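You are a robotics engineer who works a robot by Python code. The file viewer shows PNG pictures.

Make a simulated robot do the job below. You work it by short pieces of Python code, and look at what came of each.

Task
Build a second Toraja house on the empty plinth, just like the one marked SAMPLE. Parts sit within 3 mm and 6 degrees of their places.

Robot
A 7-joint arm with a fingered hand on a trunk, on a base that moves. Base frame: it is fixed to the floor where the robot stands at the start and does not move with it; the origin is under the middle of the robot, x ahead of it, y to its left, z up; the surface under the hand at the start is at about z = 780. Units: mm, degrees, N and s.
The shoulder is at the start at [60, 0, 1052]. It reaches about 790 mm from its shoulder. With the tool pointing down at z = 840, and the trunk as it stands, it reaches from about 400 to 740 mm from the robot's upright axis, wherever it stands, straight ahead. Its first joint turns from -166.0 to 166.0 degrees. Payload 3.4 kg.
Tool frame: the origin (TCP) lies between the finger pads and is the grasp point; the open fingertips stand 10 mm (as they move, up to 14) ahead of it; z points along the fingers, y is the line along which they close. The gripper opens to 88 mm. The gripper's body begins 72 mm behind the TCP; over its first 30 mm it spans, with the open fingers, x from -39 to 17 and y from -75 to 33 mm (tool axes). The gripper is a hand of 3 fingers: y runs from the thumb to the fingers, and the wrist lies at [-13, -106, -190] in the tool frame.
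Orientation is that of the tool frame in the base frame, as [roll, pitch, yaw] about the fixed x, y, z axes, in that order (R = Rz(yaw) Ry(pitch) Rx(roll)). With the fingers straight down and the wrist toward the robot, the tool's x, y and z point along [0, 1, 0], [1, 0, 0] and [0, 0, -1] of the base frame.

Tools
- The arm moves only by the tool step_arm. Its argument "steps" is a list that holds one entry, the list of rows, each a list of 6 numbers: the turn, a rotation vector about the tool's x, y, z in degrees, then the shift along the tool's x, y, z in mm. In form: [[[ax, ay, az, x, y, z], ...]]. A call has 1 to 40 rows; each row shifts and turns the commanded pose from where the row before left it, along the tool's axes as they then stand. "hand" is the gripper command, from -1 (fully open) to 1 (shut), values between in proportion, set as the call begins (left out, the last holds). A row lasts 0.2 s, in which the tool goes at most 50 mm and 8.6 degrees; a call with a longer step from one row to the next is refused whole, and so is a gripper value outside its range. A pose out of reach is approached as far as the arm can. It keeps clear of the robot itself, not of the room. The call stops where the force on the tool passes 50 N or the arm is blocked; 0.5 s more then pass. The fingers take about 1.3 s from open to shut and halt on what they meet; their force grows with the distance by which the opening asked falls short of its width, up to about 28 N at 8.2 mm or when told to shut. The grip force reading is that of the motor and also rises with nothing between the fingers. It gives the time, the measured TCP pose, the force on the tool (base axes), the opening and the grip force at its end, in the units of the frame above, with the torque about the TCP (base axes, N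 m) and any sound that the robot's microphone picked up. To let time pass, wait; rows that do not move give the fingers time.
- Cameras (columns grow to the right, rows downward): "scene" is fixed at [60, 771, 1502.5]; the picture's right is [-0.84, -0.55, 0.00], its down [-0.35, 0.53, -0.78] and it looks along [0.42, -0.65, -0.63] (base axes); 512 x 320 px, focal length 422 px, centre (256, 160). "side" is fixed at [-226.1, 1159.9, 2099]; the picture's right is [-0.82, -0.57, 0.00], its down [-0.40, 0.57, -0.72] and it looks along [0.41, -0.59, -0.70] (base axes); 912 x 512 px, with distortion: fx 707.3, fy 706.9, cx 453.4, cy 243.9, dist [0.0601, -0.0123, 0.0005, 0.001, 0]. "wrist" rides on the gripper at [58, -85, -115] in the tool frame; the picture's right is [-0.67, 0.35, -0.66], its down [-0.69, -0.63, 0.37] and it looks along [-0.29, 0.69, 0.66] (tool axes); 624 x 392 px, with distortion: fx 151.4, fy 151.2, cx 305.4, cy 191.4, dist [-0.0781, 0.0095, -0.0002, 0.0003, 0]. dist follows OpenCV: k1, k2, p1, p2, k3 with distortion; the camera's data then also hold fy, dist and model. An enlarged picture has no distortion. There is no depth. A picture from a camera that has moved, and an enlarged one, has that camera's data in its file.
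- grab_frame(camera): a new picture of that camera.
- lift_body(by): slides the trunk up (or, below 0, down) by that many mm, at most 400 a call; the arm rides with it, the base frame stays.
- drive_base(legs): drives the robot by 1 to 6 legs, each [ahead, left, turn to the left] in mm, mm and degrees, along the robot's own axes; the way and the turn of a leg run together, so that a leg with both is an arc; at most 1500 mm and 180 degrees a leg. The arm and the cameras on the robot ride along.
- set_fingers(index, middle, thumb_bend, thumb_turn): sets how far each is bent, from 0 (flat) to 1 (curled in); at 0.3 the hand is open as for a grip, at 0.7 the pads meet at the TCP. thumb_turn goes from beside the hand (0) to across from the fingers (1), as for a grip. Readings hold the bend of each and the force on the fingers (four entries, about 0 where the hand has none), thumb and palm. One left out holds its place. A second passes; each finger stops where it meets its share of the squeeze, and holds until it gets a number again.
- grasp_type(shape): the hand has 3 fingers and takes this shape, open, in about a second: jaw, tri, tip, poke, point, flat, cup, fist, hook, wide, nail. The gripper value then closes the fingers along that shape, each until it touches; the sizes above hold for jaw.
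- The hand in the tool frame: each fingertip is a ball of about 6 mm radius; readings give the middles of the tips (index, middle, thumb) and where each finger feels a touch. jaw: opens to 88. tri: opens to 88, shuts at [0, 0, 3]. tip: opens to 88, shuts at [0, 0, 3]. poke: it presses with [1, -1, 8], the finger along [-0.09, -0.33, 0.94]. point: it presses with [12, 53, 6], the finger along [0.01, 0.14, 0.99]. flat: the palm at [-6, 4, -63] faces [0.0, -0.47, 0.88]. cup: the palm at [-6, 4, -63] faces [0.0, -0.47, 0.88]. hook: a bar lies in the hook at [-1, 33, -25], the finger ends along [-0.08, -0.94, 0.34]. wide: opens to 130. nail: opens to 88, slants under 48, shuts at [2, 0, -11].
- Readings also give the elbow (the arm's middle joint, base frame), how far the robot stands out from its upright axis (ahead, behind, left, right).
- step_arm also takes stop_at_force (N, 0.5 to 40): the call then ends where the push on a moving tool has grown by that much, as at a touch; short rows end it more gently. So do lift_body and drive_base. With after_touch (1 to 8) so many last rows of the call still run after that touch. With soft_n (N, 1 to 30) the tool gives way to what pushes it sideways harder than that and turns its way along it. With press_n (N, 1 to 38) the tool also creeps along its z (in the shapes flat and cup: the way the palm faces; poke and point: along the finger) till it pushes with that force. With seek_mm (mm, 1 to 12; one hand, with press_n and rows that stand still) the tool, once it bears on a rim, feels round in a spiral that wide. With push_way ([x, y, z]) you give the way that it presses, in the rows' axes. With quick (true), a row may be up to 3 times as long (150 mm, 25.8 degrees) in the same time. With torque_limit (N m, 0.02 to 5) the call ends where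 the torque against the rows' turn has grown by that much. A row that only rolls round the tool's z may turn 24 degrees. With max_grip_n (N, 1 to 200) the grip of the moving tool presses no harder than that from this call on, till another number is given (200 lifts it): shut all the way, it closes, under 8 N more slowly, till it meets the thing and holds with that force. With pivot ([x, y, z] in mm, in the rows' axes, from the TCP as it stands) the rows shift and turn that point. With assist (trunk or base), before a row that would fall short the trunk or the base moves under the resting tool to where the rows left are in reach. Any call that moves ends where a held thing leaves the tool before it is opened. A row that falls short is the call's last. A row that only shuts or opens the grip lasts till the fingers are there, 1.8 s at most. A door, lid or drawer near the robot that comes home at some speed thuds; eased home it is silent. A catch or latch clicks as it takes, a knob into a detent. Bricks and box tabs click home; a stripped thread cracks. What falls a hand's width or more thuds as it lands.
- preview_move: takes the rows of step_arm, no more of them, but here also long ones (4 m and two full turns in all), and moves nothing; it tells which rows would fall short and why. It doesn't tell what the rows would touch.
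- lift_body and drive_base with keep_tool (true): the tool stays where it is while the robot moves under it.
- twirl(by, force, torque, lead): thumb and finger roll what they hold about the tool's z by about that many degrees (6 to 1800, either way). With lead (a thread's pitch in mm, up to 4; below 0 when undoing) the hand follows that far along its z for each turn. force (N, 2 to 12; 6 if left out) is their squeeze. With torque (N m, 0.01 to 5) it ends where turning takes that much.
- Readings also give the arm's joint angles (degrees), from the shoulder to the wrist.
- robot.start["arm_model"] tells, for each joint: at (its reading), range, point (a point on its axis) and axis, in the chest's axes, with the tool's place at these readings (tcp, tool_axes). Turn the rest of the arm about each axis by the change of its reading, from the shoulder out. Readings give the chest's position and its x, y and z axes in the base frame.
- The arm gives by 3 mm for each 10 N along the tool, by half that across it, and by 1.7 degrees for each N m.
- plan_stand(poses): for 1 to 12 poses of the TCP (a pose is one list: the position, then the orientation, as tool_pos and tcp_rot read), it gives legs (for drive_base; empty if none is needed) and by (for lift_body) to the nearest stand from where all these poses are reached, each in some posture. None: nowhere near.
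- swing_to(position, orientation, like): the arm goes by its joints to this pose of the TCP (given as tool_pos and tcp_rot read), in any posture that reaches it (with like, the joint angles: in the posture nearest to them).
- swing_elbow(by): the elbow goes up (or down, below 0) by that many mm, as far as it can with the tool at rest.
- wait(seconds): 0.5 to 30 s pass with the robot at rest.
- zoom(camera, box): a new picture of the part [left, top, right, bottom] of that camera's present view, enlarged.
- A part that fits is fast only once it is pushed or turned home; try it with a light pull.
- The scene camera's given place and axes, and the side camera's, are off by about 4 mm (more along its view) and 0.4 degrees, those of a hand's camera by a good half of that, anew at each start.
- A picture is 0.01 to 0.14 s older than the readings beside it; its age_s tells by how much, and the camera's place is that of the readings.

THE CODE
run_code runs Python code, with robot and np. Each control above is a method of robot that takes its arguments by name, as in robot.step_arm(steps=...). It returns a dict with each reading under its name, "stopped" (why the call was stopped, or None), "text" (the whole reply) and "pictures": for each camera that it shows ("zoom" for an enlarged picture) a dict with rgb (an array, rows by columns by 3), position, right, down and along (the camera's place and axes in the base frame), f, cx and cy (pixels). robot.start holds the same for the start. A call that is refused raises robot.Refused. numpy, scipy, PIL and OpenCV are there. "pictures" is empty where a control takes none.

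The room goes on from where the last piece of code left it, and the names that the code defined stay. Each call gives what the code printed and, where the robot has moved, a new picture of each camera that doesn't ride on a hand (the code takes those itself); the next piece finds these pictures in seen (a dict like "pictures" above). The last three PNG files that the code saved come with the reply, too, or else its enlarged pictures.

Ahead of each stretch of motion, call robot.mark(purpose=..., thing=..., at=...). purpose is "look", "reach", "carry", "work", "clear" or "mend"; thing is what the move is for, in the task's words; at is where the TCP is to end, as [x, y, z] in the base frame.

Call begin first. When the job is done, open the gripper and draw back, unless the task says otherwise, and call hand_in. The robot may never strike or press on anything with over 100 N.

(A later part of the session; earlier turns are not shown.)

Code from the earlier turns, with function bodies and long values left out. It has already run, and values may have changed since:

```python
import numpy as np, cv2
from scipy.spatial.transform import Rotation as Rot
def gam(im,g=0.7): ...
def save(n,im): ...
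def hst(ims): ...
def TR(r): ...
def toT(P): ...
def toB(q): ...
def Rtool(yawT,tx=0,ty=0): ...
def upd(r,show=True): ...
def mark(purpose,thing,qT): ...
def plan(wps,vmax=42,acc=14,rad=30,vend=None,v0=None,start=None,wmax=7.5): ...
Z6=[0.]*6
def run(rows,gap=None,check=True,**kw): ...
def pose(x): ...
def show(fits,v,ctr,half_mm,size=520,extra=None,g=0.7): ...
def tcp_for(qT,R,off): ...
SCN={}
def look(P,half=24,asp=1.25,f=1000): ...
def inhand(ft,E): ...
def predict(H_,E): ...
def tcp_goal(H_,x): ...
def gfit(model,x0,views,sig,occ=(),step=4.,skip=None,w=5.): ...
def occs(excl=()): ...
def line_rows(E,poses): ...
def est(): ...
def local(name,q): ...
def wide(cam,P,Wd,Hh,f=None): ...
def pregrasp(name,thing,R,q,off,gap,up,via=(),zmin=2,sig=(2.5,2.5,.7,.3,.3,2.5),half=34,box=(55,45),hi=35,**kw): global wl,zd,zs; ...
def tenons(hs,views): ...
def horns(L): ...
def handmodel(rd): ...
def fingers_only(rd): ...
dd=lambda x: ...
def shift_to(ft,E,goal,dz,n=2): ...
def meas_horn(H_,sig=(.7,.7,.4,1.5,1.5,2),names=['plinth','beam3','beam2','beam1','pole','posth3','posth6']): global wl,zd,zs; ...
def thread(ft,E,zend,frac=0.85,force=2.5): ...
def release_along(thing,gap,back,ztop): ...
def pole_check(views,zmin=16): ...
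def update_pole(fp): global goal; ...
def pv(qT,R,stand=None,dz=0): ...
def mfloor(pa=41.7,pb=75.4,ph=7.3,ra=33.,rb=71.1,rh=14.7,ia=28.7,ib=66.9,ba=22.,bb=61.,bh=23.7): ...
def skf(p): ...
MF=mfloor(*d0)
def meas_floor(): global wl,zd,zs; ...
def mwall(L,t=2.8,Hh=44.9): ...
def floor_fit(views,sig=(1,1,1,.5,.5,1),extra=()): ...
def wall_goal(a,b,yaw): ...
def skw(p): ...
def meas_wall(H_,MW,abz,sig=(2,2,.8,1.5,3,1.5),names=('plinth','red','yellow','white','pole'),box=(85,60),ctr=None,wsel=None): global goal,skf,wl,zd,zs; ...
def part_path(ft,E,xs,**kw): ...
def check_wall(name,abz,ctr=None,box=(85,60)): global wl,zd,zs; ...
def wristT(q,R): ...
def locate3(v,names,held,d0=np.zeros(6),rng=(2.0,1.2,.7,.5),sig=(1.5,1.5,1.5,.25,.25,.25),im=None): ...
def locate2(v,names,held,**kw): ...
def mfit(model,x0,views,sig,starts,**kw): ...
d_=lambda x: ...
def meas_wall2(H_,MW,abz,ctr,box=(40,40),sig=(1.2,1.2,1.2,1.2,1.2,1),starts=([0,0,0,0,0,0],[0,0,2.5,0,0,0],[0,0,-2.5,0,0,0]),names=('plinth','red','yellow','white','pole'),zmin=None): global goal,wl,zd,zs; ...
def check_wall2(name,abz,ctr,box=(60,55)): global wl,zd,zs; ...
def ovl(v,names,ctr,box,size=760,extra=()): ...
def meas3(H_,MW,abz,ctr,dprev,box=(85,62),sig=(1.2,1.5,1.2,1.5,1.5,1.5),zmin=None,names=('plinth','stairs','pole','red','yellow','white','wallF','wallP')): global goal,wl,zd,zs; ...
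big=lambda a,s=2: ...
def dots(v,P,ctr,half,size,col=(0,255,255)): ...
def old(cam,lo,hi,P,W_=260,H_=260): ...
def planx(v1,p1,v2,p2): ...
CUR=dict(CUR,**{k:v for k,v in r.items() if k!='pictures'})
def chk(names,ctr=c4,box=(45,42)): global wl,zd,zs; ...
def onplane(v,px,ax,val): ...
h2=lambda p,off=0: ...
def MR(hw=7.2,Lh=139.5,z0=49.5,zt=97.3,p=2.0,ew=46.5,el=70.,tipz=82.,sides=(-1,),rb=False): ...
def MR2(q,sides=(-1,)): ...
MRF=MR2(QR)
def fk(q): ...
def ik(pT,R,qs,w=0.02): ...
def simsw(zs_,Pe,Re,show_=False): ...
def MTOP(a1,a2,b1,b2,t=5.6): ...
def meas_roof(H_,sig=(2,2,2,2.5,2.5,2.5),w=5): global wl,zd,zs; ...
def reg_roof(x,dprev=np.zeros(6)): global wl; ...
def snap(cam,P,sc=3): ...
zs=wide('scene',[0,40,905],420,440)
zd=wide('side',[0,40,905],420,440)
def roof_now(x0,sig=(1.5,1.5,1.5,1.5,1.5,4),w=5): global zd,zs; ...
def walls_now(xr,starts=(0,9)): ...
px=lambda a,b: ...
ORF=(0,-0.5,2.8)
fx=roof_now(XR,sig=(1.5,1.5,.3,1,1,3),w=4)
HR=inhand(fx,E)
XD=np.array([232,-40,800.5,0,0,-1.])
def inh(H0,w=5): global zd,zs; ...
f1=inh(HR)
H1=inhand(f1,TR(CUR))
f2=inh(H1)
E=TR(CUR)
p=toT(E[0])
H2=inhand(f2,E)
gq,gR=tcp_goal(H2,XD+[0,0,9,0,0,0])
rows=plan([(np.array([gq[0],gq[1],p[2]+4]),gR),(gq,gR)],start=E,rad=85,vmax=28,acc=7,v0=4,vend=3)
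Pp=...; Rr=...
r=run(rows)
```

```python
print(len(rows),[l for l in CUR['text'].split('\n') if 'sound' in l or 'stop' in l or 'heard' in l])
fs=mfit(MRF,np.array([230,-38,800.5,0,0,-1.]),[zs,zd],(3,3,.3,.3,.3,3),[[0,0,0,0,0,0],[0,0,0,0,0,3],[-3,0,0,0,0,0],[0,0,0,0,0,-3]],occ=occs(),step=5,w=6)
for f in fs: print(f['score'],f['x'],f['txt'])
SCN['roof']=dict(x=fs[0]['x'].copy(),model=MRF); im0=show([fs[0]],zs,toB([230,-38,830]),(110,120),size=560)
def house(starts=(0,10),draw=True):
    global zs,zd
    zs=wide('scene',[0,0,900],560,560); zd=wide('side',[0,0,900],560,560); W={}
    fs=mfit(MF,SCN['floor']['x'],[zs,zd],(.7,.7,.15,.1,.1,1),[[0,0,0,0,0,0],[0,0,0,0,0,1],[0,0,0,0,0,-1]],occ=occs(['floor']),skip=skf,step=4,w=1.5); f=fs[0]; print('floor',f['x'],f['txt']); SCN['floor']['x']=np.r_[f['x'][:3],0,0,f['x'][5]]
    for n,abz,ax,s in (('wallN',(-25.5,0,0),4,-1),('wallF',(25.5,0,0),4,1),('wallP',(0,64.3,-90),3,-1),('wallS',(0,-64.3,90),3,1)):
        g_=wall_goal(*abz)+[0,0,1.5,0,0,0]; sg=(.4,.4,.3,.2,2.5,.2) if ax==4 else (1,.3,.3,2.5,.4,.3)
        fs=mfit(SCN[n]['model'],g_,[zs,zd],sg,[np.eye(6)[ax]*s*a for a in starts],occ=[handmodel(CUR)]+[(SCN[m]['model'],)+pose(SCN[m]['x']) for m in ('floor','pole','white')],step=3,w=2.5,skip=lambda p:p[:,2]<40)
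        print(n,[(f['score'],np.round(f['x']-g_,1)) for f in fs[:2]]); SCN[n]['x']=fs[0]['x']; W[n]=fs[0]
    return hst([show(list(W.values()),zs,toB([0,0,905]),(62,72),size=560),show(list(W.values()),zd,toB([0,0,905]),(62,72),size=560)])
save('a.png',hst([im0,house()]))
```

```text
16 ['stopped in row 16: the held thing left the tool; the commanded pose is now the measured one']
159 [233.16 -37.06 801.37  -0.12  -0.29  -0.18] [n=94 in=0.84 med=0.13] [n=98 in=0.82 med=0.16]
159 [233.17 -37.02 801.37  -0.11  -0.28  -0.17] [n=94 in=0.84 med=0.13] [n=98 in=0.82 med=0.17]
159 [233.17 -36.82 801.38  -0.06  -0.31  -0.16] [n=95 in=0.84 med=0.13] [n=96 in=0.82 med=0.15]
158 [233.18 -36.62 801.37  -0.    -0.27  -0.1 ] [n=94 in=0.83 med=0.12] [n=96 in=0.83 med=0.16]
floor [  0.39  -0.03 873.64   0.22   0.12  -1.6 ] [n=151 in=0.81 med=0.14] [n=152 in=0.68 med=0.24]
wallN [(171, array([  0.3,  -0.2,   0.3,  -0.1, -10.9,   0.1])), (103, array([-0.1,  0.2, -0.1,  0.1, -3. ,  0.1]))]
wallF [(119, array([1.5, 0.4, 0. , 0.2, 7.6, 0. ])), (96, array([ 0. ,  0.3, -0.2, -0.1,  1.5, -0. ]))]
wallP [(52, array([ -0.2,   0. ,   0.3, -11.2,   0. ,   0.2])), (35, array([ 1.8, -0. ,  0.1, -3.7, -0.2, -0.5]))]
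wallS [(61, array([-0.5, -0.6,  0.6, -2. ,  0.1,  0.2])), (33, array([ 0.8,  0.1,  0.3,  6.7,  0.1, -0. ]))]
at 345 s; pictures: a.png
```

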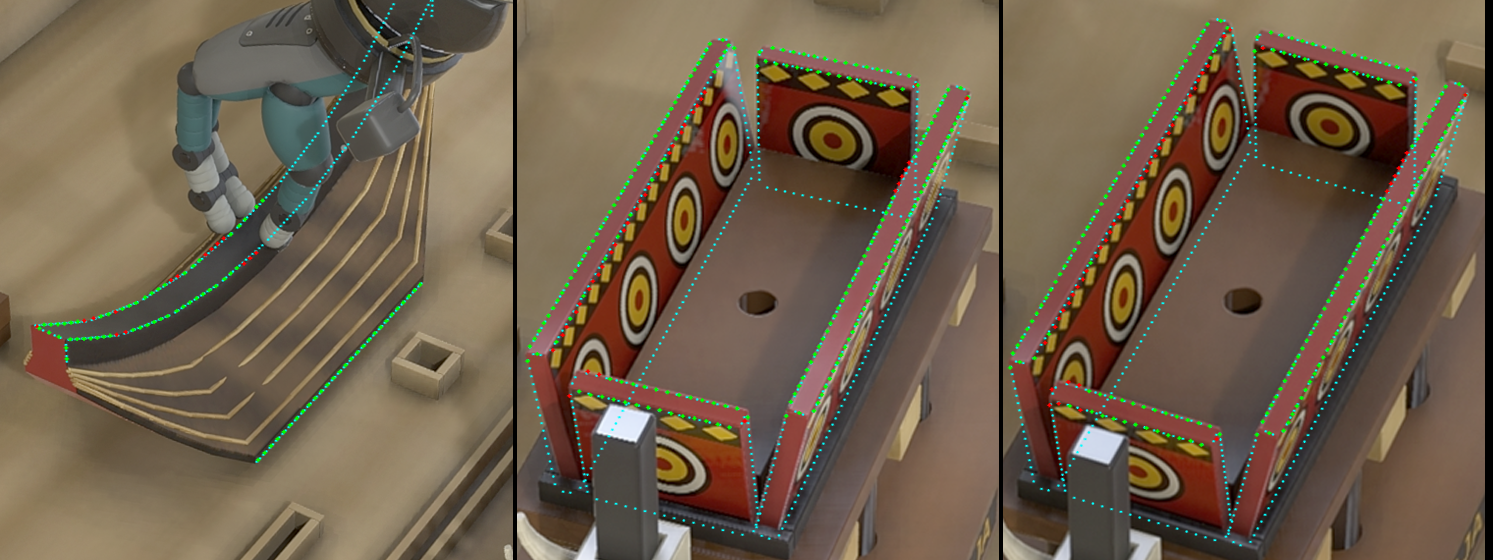

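```python
print(toT(TR(CUR)[0]),CUR['fingertips'])
FY=SCN['floor']['x'][5]; R=Rtool(FY); E=TR(CUR); p=toT(E[0])
def thumb_at(aF,bF,z,R=R): 
    q=local('floor',[aF,bF,0]); q[2]=z; return tcp_for(q,R,(0,-50,1))
t0=thumb_at(-16.5,86.5,921.5); mark('mend','short wall',thumb_at(-16.5,73.5,921.5)); print(t0)
rows=plan([(p+[0,0,25],E[1]),(np.array([p[0]-20,p[1]+10,985.]),None),(np.r_[t0[:2],985],R),(t0+[0,0,30],R)],start=E,rad=[10,55,20])
r=run(rows,gap=88); print(r['fingertips'])
w=look(local('floor',[-12,80,50]),half=30,f=1000,asp=1.2); zs=wide('scene',[0,70,930],420,420); zd=wide('side',[0,70,930],420,420)
save('a.png',hst([gam(w['rgb'])[::2,::2],gam(zs['rgb']),gam(zd['rgb'])]))
Et=TR(CUR); print('thumb',toT(Et[0]+Et[1]@np.array(r['fingertips'][2])),'want',toT(toB(t0)+R@[0,-50,1]))
```

```text
[234.33 -38.37 859.2 ] [[5.5, 12.5, 3.6], [-9.5, 12.6, 2.4], [-0.7, -13.0, 2.2]]
[ 36.3  85.5 922.5]
t=348.0 T=[ 34.52  84.67 951.6 ] yaw=-1.7 rot=[179.8, 0.1, 100.9] F=[-0.5, 0.7, 0.3] gap=83.3 ff=[0.0, 0.0, 0.1, 0.0, 0.0, 0.1] q=[-24.8, -7.0, 16.8, 115.6, -31.6, 47.1, 60.5] stop=None
[[4.8, 49.1, 2.0], [-9.5, 50.5, 4.0], [-0.6, -50.4, 1.1]]
thumb [-15.87  85.6  950.33] want [-13.68  86.9  921.5 ]
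at 348 s; pictures: scene, side, a.png
```

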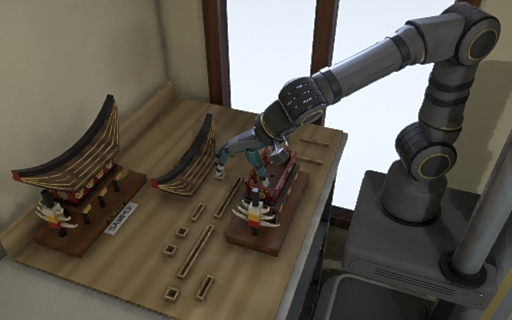

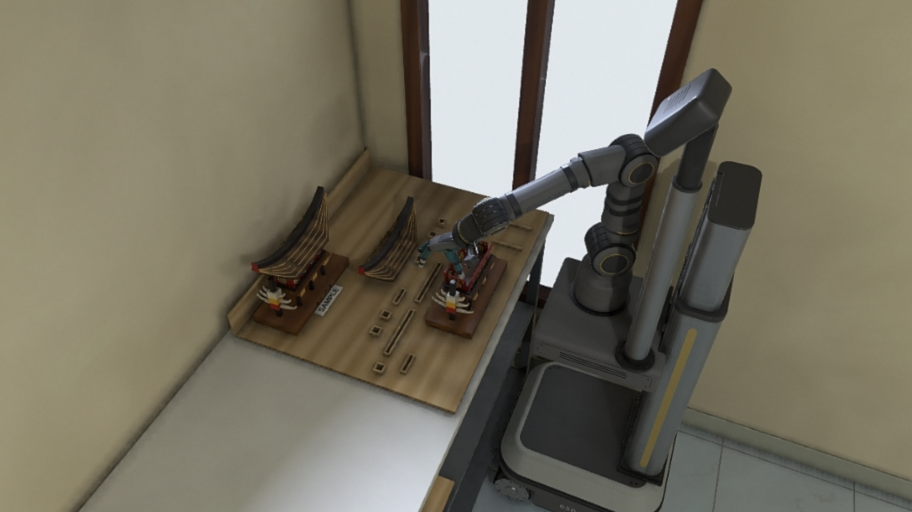

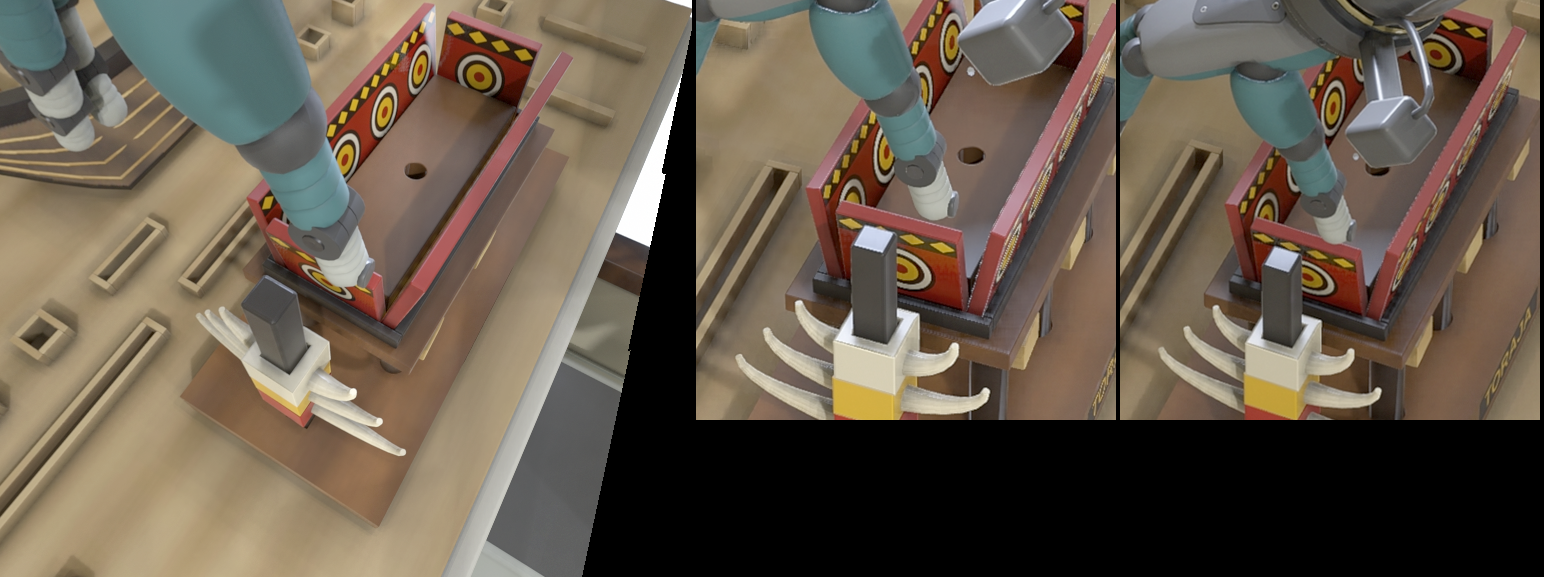

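```python
E=TR(CUR); p=toT(E[0]); R=E[1]
pts=[[p[0],p[1]-0.6,944],[p[0],p[1]-0.8,937],[p[0],p[1]-0.8,930],[p[0],p[1]-1.2,925.2],[p[0],p[1]-4.5,924.6],[p[0],p[1]-8,924.6],[p[0],p[1]-11.2,924.6]]
r=run(line_rows(E,[(np.array(q,float),R) for q in pts]),stop_at_force=1.8); assert r['stopped'] is None
E=TR(CUR); p=toT(E[0]); c=local('floor',[0,0,0]); R=Rtool(FY); mark('mend','long walls',[c[0],c[1],925])
r=run(plan([(p+[0,2,5],E[1]),(p+[0,2,24],E[1]),(np.array([c[0]+0.5,c[1],950.]),R),(np.array([c[0]+0.5,c[1],941.]),R)],start=E,rad=[3,9,8],vmax=24,acc=9))
w=look([0,0,920],half=36,f=1000,asp=1.2); zs=wide('scene',[0,0,915],520,520); zd=wide('side',[0,0,915],520,520)
save('a.png',hst([gam(w['rgb'])[::2,::2],gam(zs['rgb'])])); Et=TR(CUR); print([np.round(toT(Et[0]+Et[1]@np.array(t)),1) for t in r['fingertips']])
```

```text
t=350.1 T=[ 34.76  72.52 926.5 ] yaw=-1.7 rot=[179.9, 0.1, 100.9] F=[0.5, 0.2, -0.5] gap=83.3 ff=[0.0, 0.0, 0.0, 0.0, 0.1, 0.1] q=[-23.8, -7.0, 16.4, 120.7, -33.8, 42.1, 62.9] stop=None
t=352.0 T=[  1.2    1.03 940.  ] yaw=-1.1 rot=[-179.9, 0.0, 101.5] F=[-1.3, -0.1, -0.4] gap=83.3 ff=[0.1, 0.0, 0.1, 0.0, 0.1, 0.1] q=[-23.7, -24.0, 7.3, 132.9, -24.2, 41.3, 46.4] stop=None
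[array([ 50.4,   4.8, 937.9]), array([ 51.5,  -9.5, 935.9]), array([-49.2,   1.4, 939. ])]
at 352 s; pictures: scene, side, a.png
```

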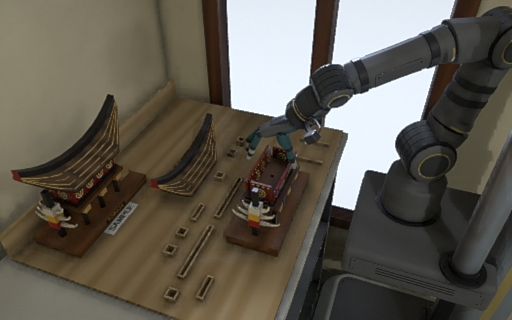

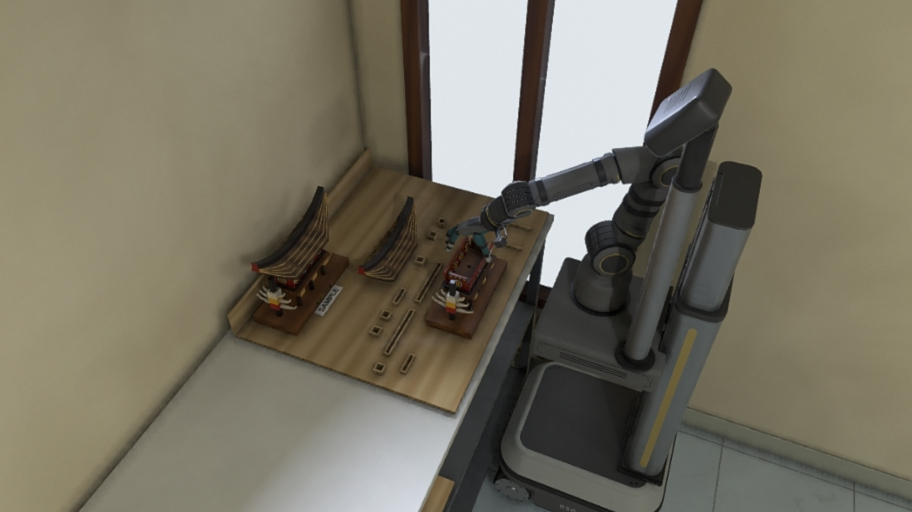

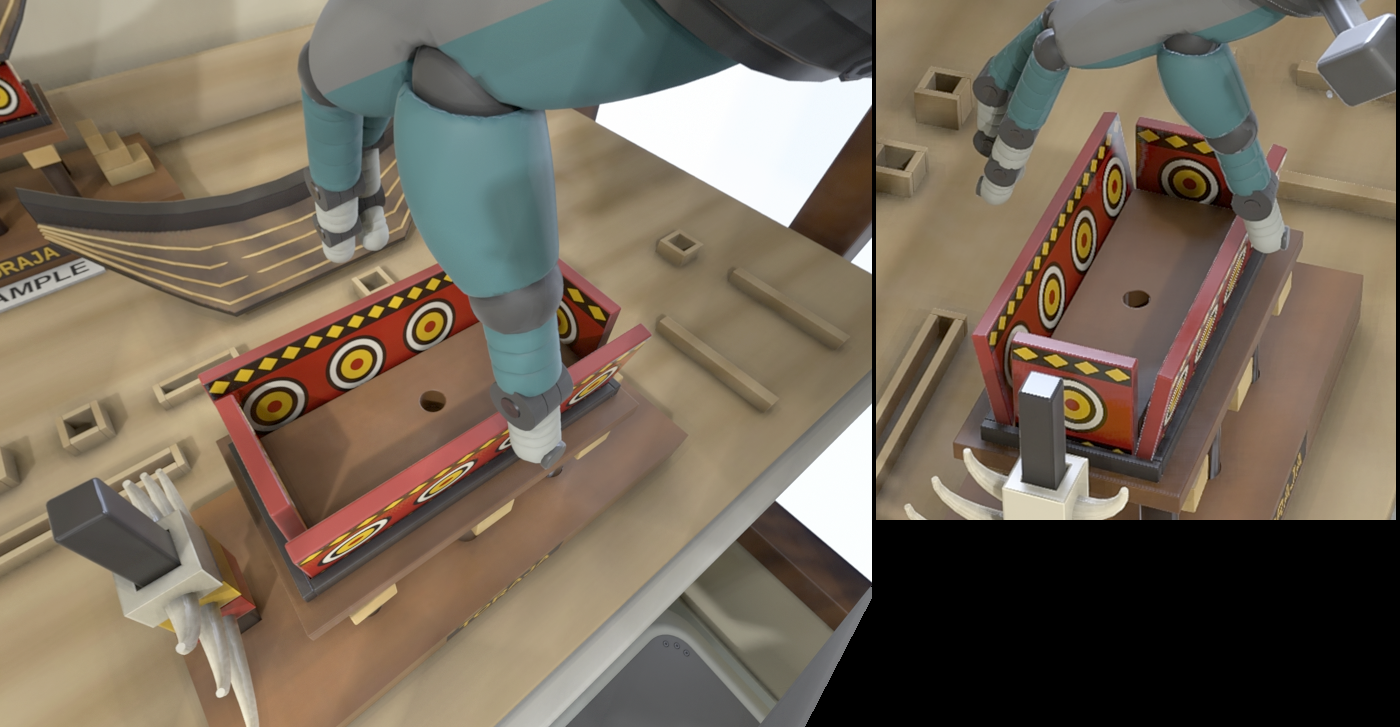

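```python
E=TR(CUR); p=toT(E[0])
r=run(line_rows(E,[(p+[-0.3,0,-d],E[1]) for d in (5,10,15)]),stop_at_force=2.0); assert r['stopped'] is None
r=run([Z6],gap=57,max_grip_n=4); Et=TR(CUR); print([np.round(toT(Et[0]+Et[1]@np.array(t)),1) for t in r['fingertips']])
w=look([0,0,920],half=36,f=1000,asp=1.2); save('b.png',gam(w['rgb'])[::2,::2]); save('a.png',house(starts=(0,5,10)))
```

```text
t=353.2 T=[  1.7    0.51 925.3 ] yaw=-1.2 rot=[-179.9, 0.1, 101.4] F=[0.0, -0.5, 0.2] gap=83.3 ff=[0.1, 0.0, 0.1, 0.1, 0.0, 0.0] q=[-22.8, -23.1, 8.4, 135.1, -25.5, 38.6, 48.4] stop=None
t=354.4 T=[  1.43   0.26 925.3 ] yaw=-1.2 rot=[-179.9, 0.0, 101.4] F=[0.3, 0.3, -0.3] gap=56.6 ff=[0.0, 0.0, 0.0, 0.1, 0.2, 0.1] q=[-22.8, -23.2, 8.3, 135.1, -25.4, 38.6, 48.4] stop=None
[array([ 36.1,   4.9, 921.9]), array([ 37.6,  -9.8, 921.4]), array([-31.8,   0.6, 923.4])]
floor [  0.46  -0.24 873.48   0.29   0.2   -1.7 ] [n=145 in=0.73 med=0.13] [n=142 in=0.60 med=0.23]
wallN [(85, array([ 0.9, -0.3,  0.4, -0. ,  1.9,  0.5])), (39, array([-0. , -0.1,  0.1,  0.1, -7.9, -0. ]))]
wallF [(104, array([ 1.3,  0.4,  0.1, -0. , -0.2,  0.2])), (104, array([ 1.2,  0.4,  0.1, -0. ,  0.1,  0.2]))]
wallP [(60, array([1.1, 0.2, 0.2, 1.5, 1.1, 0.5])), (49, array([ 0.4, -0. ,  0.1, -5.6,  1.2,  0.6]))]
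wallS [(9, array([ 0.2, -0. ,  0. ,  0.1, -0. , -0. ])), (9, array([ 0.2,  0.1, -0.1,  0.5,  0. ,  0. ]))]
at 354 s; pictures: scene, side, b.png, a.png
```

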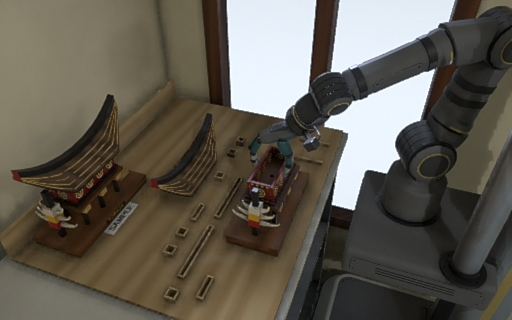

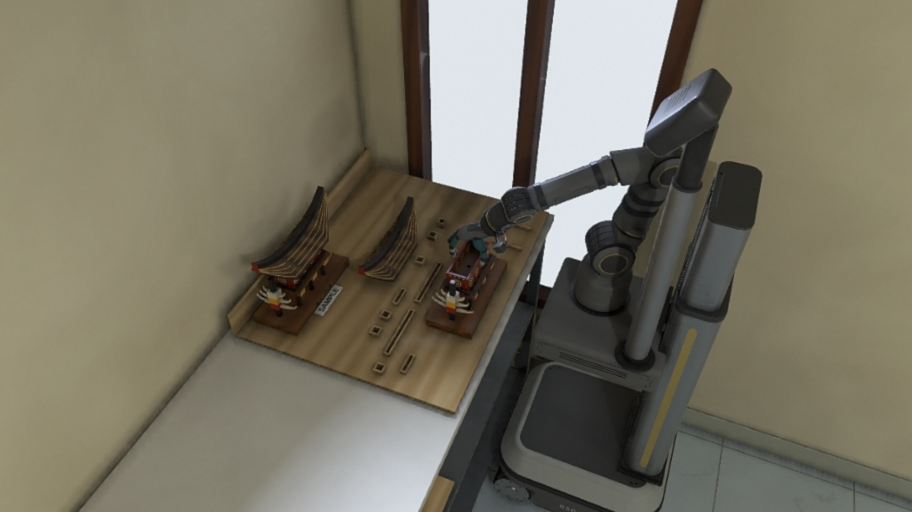

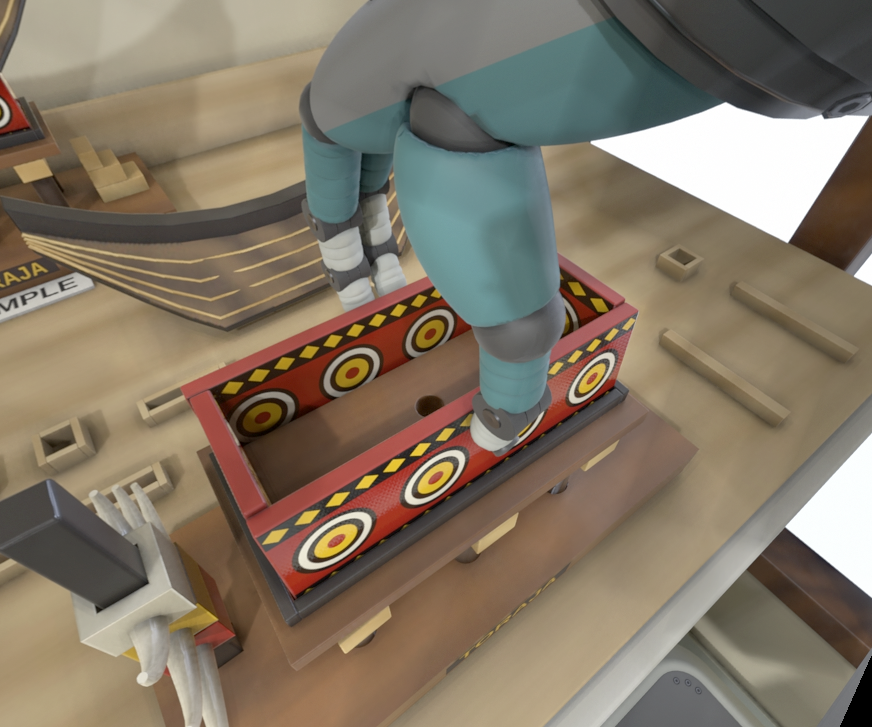

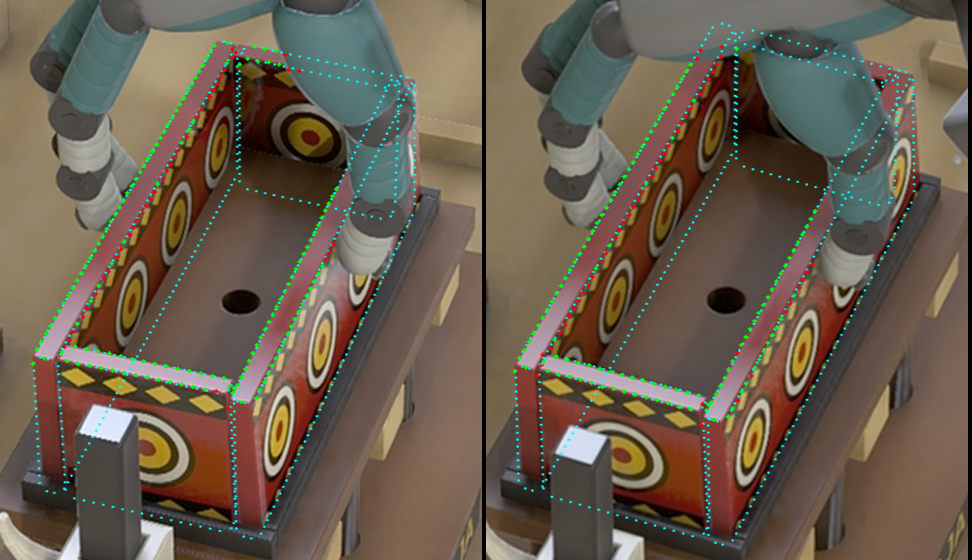

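```python
E=est(); p=toT(E[0]); mark('clear','long walls',p+[0,0,24])
r=run([Z6]+plan([(p+[0,0,24],E[1])],start=E,vend=16),gap=68,max_grip_n=200)
XR=SCN['roof']['x']; XR[3:5]=0; R=Rtool(XR[5]); QRF=[0,0,45.0]; g0=tcp_for(local('roof',QRF),R,ORF); p=toT(est()[0])
g,R,f_=pregrasp('roof','roof',R,QRF,ORF,32,22,via=[(p+[8,0,14],None),(np.r_[g0[:2]-[40,0],955],R)],zmin=-1,half=48,box=(130,85),hi=40,sig=(2,2,1,.3,.3,1.5))
im=house(starts=(0,5))
ftop=gfit(MTOP(-28.3,28.3,-67.1,67.1),np.array([0.5,0,927.5,0,0,-1.5]),[zs,zd],sig=(1.5,1.5,.2,.1,.1,1.5),step=4,w=2.5); print('top',ftop['x'],ftop['txt'])
save('b.png',im)
```

```text
t=355.8 T=[  1.68   1.33 948.2 ] yaw=-1.1 rot=[-179.9, 0.0, 101.5] F=[-0.1, 0.6, -0.5] gap=68.1 ff=[0.1, 0.0, 0.1, 0.0, 0.0, 0.0] q=[-23.8, -24.5, 7.2, 131.7, -23.4, 42.9, 45.2] stop=None
t=358.2 T=[234.14 -38.74 871.6 ] yaw=-0.6 rot=[179.9, -0.1, 102.0] F=[1.2, 0.0, -0.2] gap=32.4 ff=[0.1, 0.0, 0.0, 0.1, 0.0, 0.1] q=[-15.7, 25.0, -5.5, 91.7, -10.5, 27.5, 19.8] stop=None
roof by reading [ 1.12  0.18  0.16  0.17 -0.16  0.09] [0.04 0.15 0.16 0.09 0.12 0.05] [n=114 in=0.76 med=0.12]
to go [  0.51   1.72 -22.27] [[4.8, 22.0, 2.6], [-8.7, 21.7, 3.2], [0.4, -21.4, 1.7]]
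floor [  0.32  -0.35 873.3    0.28   0.24  -1.72] [n=186 in=0.73 med=0.15] [n=187 in=0.53 med=0.29]
wallN [(133, array([ 1.1,  0. ,  0.3,  0. , -2.4,  0.2])), (108, array([-0.1,  0. , -0. ,  0. , -8. ,  0.3]))]
wallF [(117, array([ 1.3,  0.5,  0. , -0. , -1.5,  0.2])), (116, array([ 1.2,  0.5, -0. , -0. , -1.2,  0.2]))]
wallP [(59, array([ 0.7,  0.4, -0.2,  1.3, -0. , -0. ])), (46, array([-0. ,  0. ,  0. , -6.4,  0.3,  0.2]))]
wallS [(60, array([ 0.5, -0.4,  0.6, -1.7,  0.2,  0.1])), (60, array([ 0.5, -0.4,  0.6, -1.6,  0.2,  0.1]))]
top [ -0.28   0.45 927.67   0.23  -0.25  -1.29] [n=168 in=0.57 med=0.28] [n=168 in=0.49 med=0.30]
at 358 s; pictures: scene, side, a.png, b.png
```

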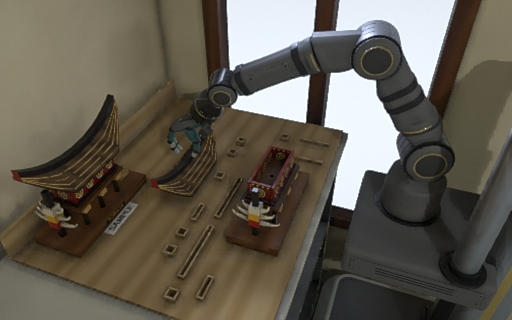

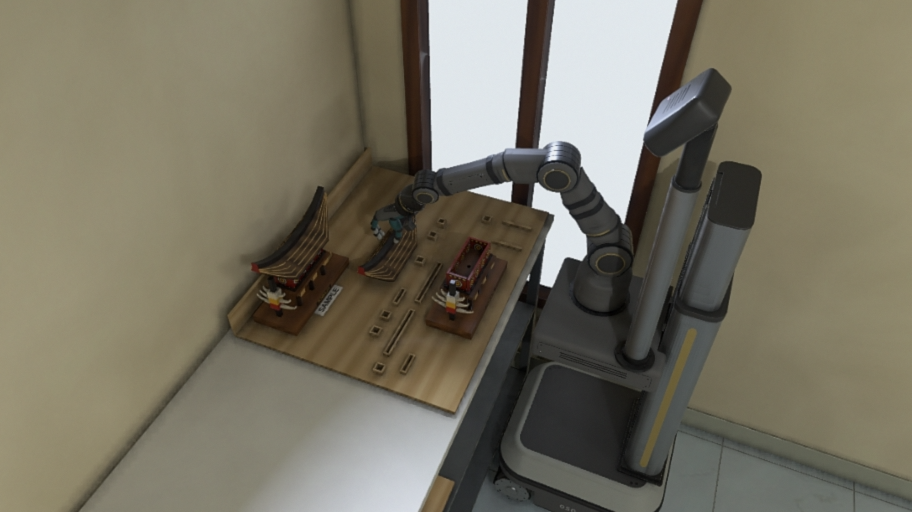

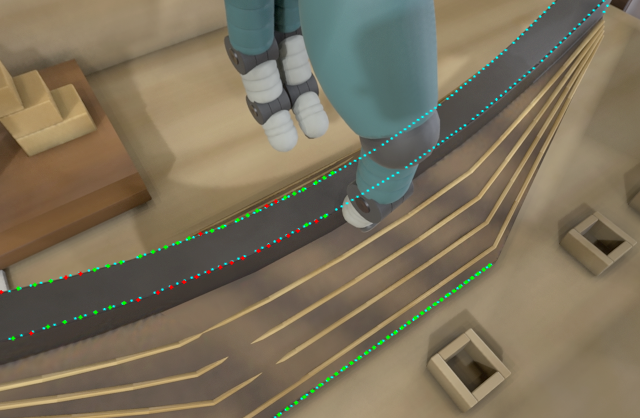

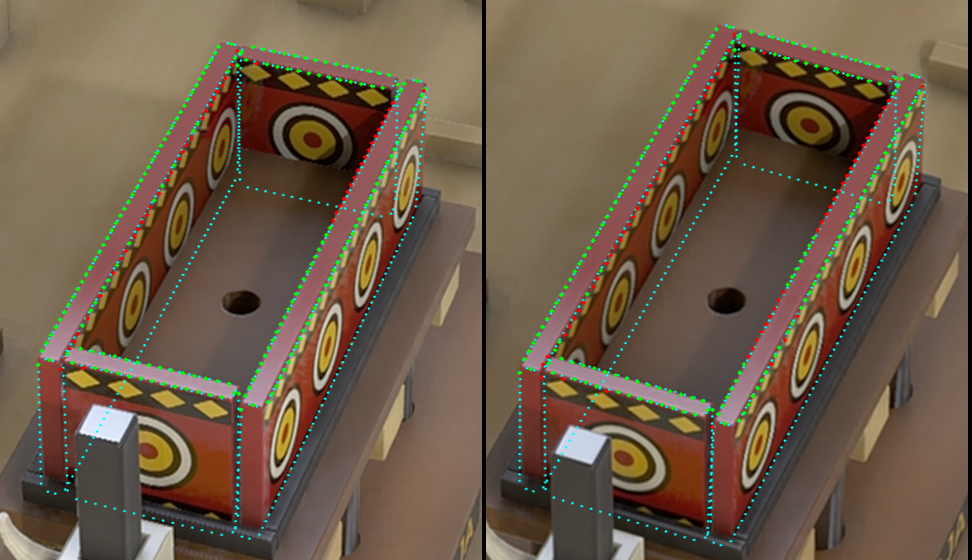

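```python
SCN['floor']['x']=np.array([0.25,-0.1,873.85,0,0,-1.6]); GR=np.array([0,0,927.5,0,0,-1.5]); goal=GR.copy()
mark('reach','roof',g)
r=run(plan([(g,R)],start=TR(CUR),vmax=5,acc=3,v0=4,vend=2.5),stop_at_force=2.5)
r=robot.set_fingers(index=0.674,middle=0.662,thumb_bend=0.668); upd(r); print(r['fingertips'],r.get('touch'),r['finger_force'],r['bend'],r.get('mean force'))
def rf(x0,sig=(1.5,1.5,.5,1,1,3)):
    global zs,zd
    zs=wide('scene',x0[:3]+[0,0,35],640,760); zd=wide('side',x0[:3]+[0,0,35],640,760); f=gfit(MRF,x0,[zs,zd],sig=sig,occ=occs(['roof']),step=5,w=4); print('roof',f['x'],f['txt'])
    save('a.png',hst([show([f],zs,toB(x0[:3]+[0,0,25]),(110,140),size=520),show([f],zd,toB(x0[:3]+[0,0,25]),(110,140),size=520)])); return f
f0=rf(XR)
```

```text
t=359.8 T=[234.22 -36.09 849.9 ] yaw=-0.1 rot=[180.0, 0.0, 102.5] F=[-0.5, 0.0, -0.4] gap=32.4 ff=[0.1, 0.0, 0.0, 0.0, 0.0, 0.1] q=[-16.1, 27.0, -5.8, 93.0, -10.9, 24.1, 20.3] stop=None
t=361.3 T=[234.49 -36.25 849.8 ] yaw=-0.1 rot=[180.0, 0.0, 102.5] F=[0.9, 1.0, 0.5] gap=8.7 ff=[7.2, 5.0, 0.1, 0.1, 11.3, 0.0] q=[-16.0, 27.1, -5.7, 93.0, -10.8, 24.1, 20.2] stop=None
[[5.5, 9.5, 4.2], [-11.0, 10.2, 2.6], [-0.6, -14.6, 3.1]] [[5.4, 4.9, 4.0], [-10.1, 5.8, 2.7], [0.4, -10.1, 3.2]] 12.1 [0.66, 0.66, 0.66, 1.0] [0.28, 0.32, 0.24]
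roof [232.38 -37.16 802.17  -0.26  -0.76  -0.54] [n=95 in=0.86 med=0.10] [n=103 in=0.79 med=0.14]
at 361 s; pictures: scene, side, a.png
```

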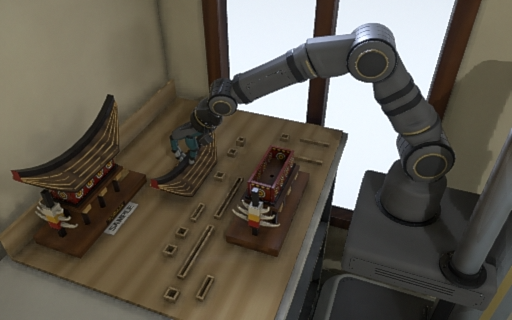

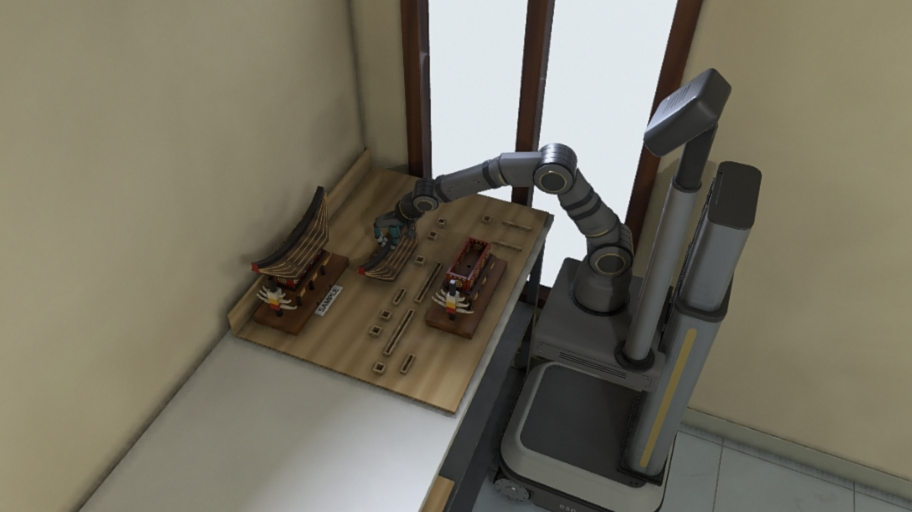

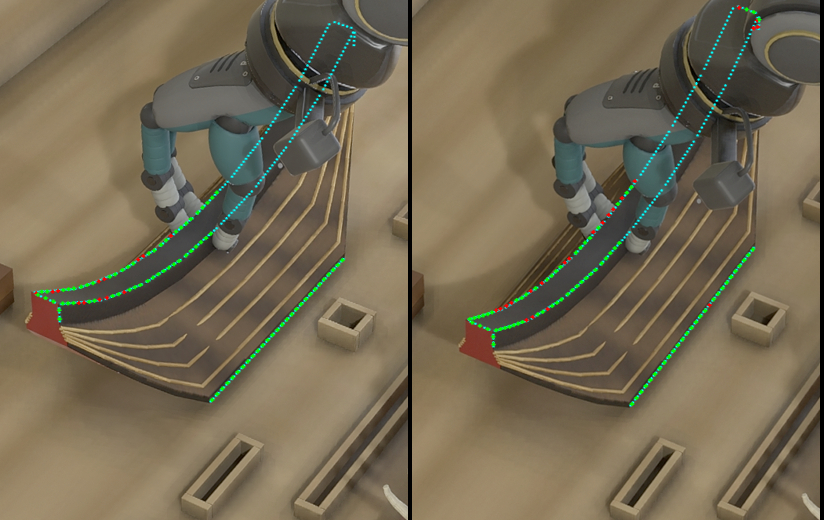

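```python
r=robot.set_fingers(index=0.688,middle=0.675,thumb_bend=0.682); upd(r); print(r['fingertips'],r.get('touch'),r['finger_force'],r['bend'],r.get('mean force'))
f0=rf(f0['x'])
```

```text
t=362.6 T=[234.33 -36.52 849.5 ] yaw=-0.2 rot=[180.0, 0.0, 102.4] F=[0.6, 0.5, 1.2] gap=9.3 ff=[5.4, 4.6, 0.0, 0.1, 9.9, 0.0] q=[-16.0, 27.1, -5.8, 93.0, -10.9, 24.1, 20.3] stop=None
[[5.4, 8.5, 3.9], [-9.0, 10.3, 3.6], [-1.9, -15.2, 3.2]] [[4.6, 4.9, 3.5], [-8.9, 5.6, 4.2], [-0.4, -10.4, 2.8]] 9.7 [0.67, 0.66, 0.67, 1.0] [-0.42, 0.15, 0.99]
roof [231.01 -37.46 802.17  -0.09  -0.25   2.22] [n=96 in=0.88 med=0.10] [n=104 in=0.79 med=0.17]
at 363 s; pictures: scene, side, a.png
```

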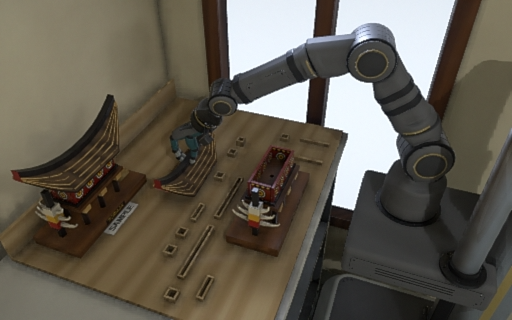

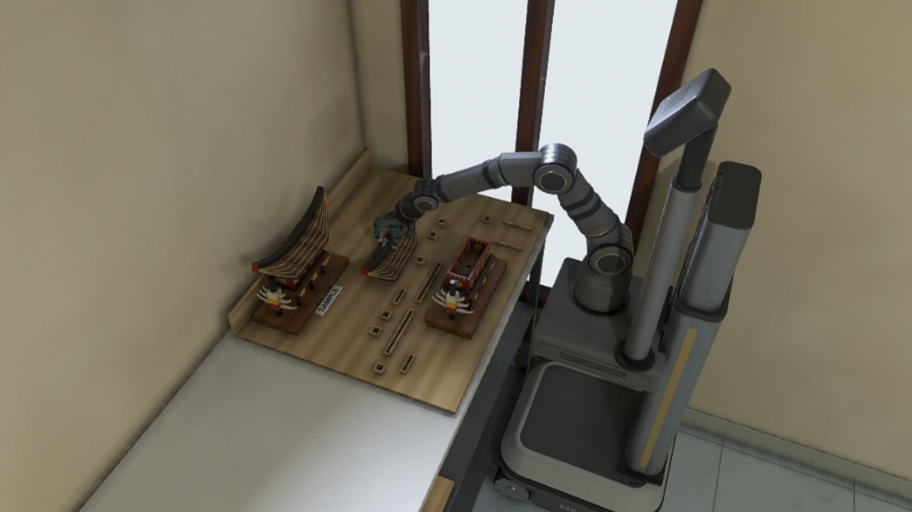

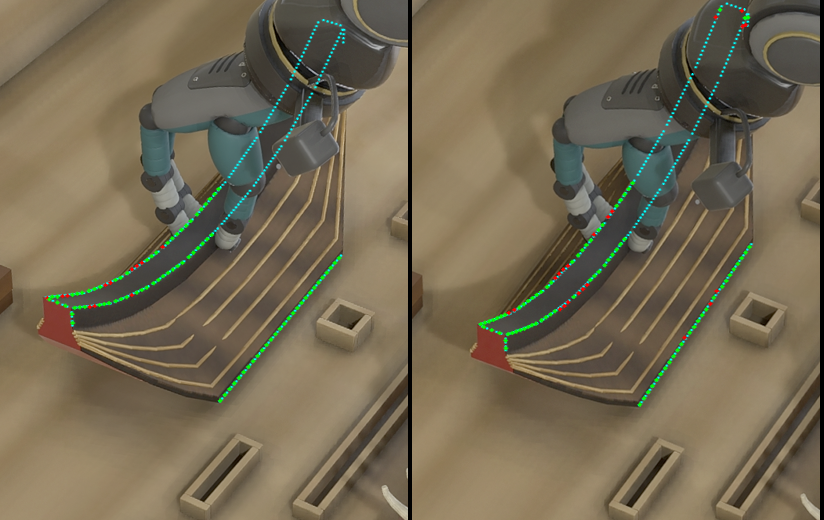

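```python
XR=np.r_[f0['x'][:2],801.4,0,0,f0['x'][5]]; SCN['roof']['x']=XR; R=Rtool(XR[5]); g=tcp_for(local('roof',QRF),R,ORF)+[0.9,0,0]; mark('mend','roof',g); print(g)
r=run([Z6],gap=26); f0=rf(XR); XR=np.r_[f0['x'][:2],801.4,0,0,f0['x'][5]]; SCN['roof']['x']=XR; R=Rtool(XR[5]); g=tcp_for(local('roof',QRF),R,ORF)+[0.9,0,0]; print(g)
E=TR(CUR); r=run(line_rows(E,[((g+toT(E[0]))/2,R),(g,R)]))
r=run([Z6]*4,gap=0,max_grip_n=21); print(r['fingertips'],r.get('touch'),r['finger_force'],r['bend'],r.get('mean force'))
f0=rf(XR)
```

```text
[232.41 -37.44 849.2 ]
t=363.8 T=[234.23 -36.5  849.5 ] yaw=-0.1 rot=[180.0, 0.0, 102.5] F=[-1.1, 0.1, -0.5] gap=25.5 ff=[0.0, 0.0, 0.0, 0.0, 0.0, 0.0] q=[-16.0, 27.1, -5.7, 93.0, -10.8, 24.1, 20.3] stop=None
roof [231.13 -38.14 802.01  -0.22  -0.32   2.17] [n=99 in=0.83 med=0.12] [n=106 in=0.79 med=0.14]
[232.53 -38.12 849.2 ]
t=364.9 T=[234.12 -38.83 848.5 ] yaw=2.4 rot=[179.9, 0.1, 105.0] F=[-1.0, -0.3, 0.6] gap=26.1 ff=[0.1, 0.0, 0.0, 0.0, 0.1, 0.0] q=[-13.0, 26.5, -3.0, 93.7, -9.3, 23.4, 15.6] stop=None
t=366.9 T=[233.98 -39.01 848.1 ] yaw=2.3 rot=[180.0, 0.1, 104.9] F=[0.1, -0.6, -0.2] gap=9.5 ff=[12.0, 8.0, 0.0, 0.0, 20.3, 0.0] q=[-13.1, 26.5, -3.1, 93.7, -9.3, 23.4, 15.7] stop=None
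[[6.4, 9.1, 2.6], [-9.1, 10.5, 2.1], [-0.1, -12.9, 1.8]] [[7.2, 6.9, 3.2], [-8.9, 7.8, 2.6], [0.3, -9.2, 2.2]] 20.9 [0.67, 0.66, 0.64, 1.0] [0.01, 0.03, 0.13]
roof [230.37 -38.82 802.25  -0.44  -0.29   1.96] [n=96 in=0.84 med=0.09] [n=100 in=0.86 med=0.14]
at 367 s; pictures: scene, side, a.png
```

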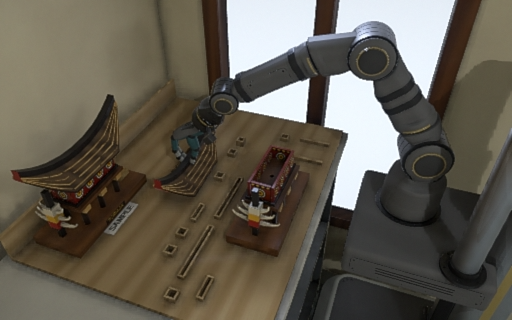

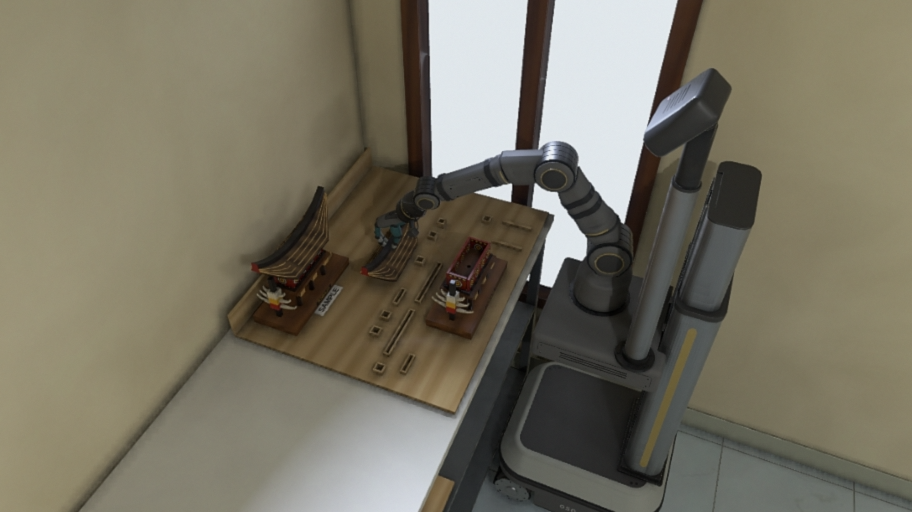

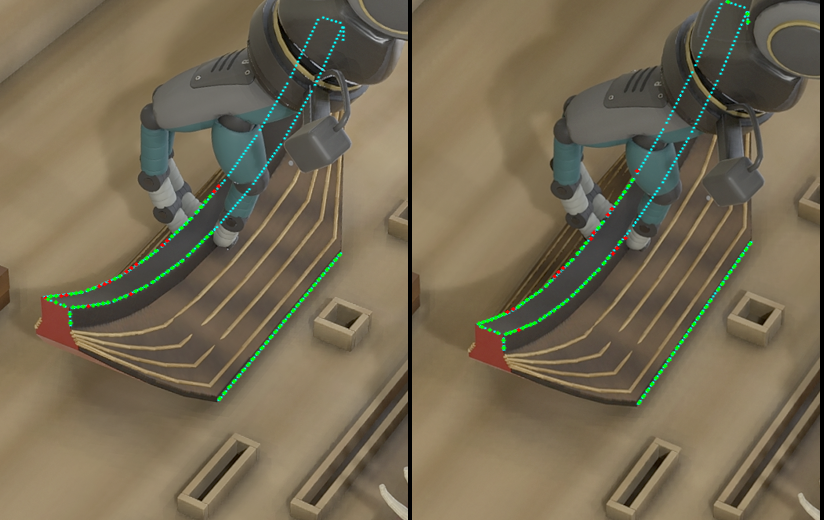

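```python
E=TR(CUR); p=toT(E[0]); HR=inhand(f0,E); ROOF=SCN.pop('roof'); gq,gR=tcp_goal(HR,GR+[0,0,18,0,0,0]); mark('carry','roof',tcp_goal(HR,GR)[0])
rows=plan([(p+[0,0,30],E[1]),(np.r_[p[:2],1006],None),(np.r_[gq[:2],1006],gR),(gq,gR)],start=E,rad=[5,70,12],vmax=28,acc=6,v0=3,vend=2.5)
Pp,Rr=E
for row in rows:
    Pp=Pp+Rr@np.array(row[3:]); Rr=Rr@Rot.from_rotvec(row[:3],degrees=True).as_matrix(); c=toT(Pp+Rr@HR[0]); assert c[2]>944 or c[0]>125,c
r=run(rows); print(len(rows),r['fingertips'],r['finger_force'],r['stopped'])
fx,fa=meas_roof(HR); fa=reg_roof(fx['x'])
```

```text
t=371.0 T=[  1.26  -0.52 991.1 ] yaw=-0.7 rot=[-179.6, -0.2, 101.9] F=[0.8, 0.7, -2.1] gap=9.5 ff=[10.9, 9.0, 0.0, 0.1, 20.0, 0.1] q=[-19.4, -26.1, 9.3, 124.6, -16.9, 49.7, 37.0] stop=None
18 [[6.4, 9.1, 2.6], [-8.4, 9.6, 2.8], [-0.1, -12.9, 1.8]] 21.2 None
pred [-2.65  0.1  17.78 -0.15  0.13  0.46]
fixed cams [-1.11  0.71 18.27  0.45  1.48  1.96] [0.09 0.51 0.32 0.09 0.06 0.03] [n=103 in=0.83 med=0.08] [n=100 in=0.89 med=0.10]
all [-0.61  0.24 16.11  0.81  1.77  2.09] [0.04 0.21 0.14 0.04 0.05 0.03] [n=76 in=0.79 med=0.12] [n=98 in=0.77 med=0.13] [n=99 in=0.88 med=0.13]
33 33 [ 0.68  0.66  1.55  0.03 -0.12 -0.12]
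33 33 [ 0.68  0.65  1.55  0.03 -0.12 -0.12]
32 32 [ 1.05  0.    0.31  0.02 -0.12 -0.12]
33 33 [ 0.68  0.65  1.55  0.03 -0.12 -0.12]
30 33 [-0.19  0.02  0.63 -0.    0.   -0.13]
all [ 0.38  1.34 18.51  0.59 -0.03  1.89] [0.04 0.46 0.13 0.12 0.05 0.04] [n=63 in=0.68 med=0.11] [n=102 in=0.86 med=0.10] [n=99 in=0.84 med=0.10]
at 371 s; pictures: scene, side, b.png, a.png
```

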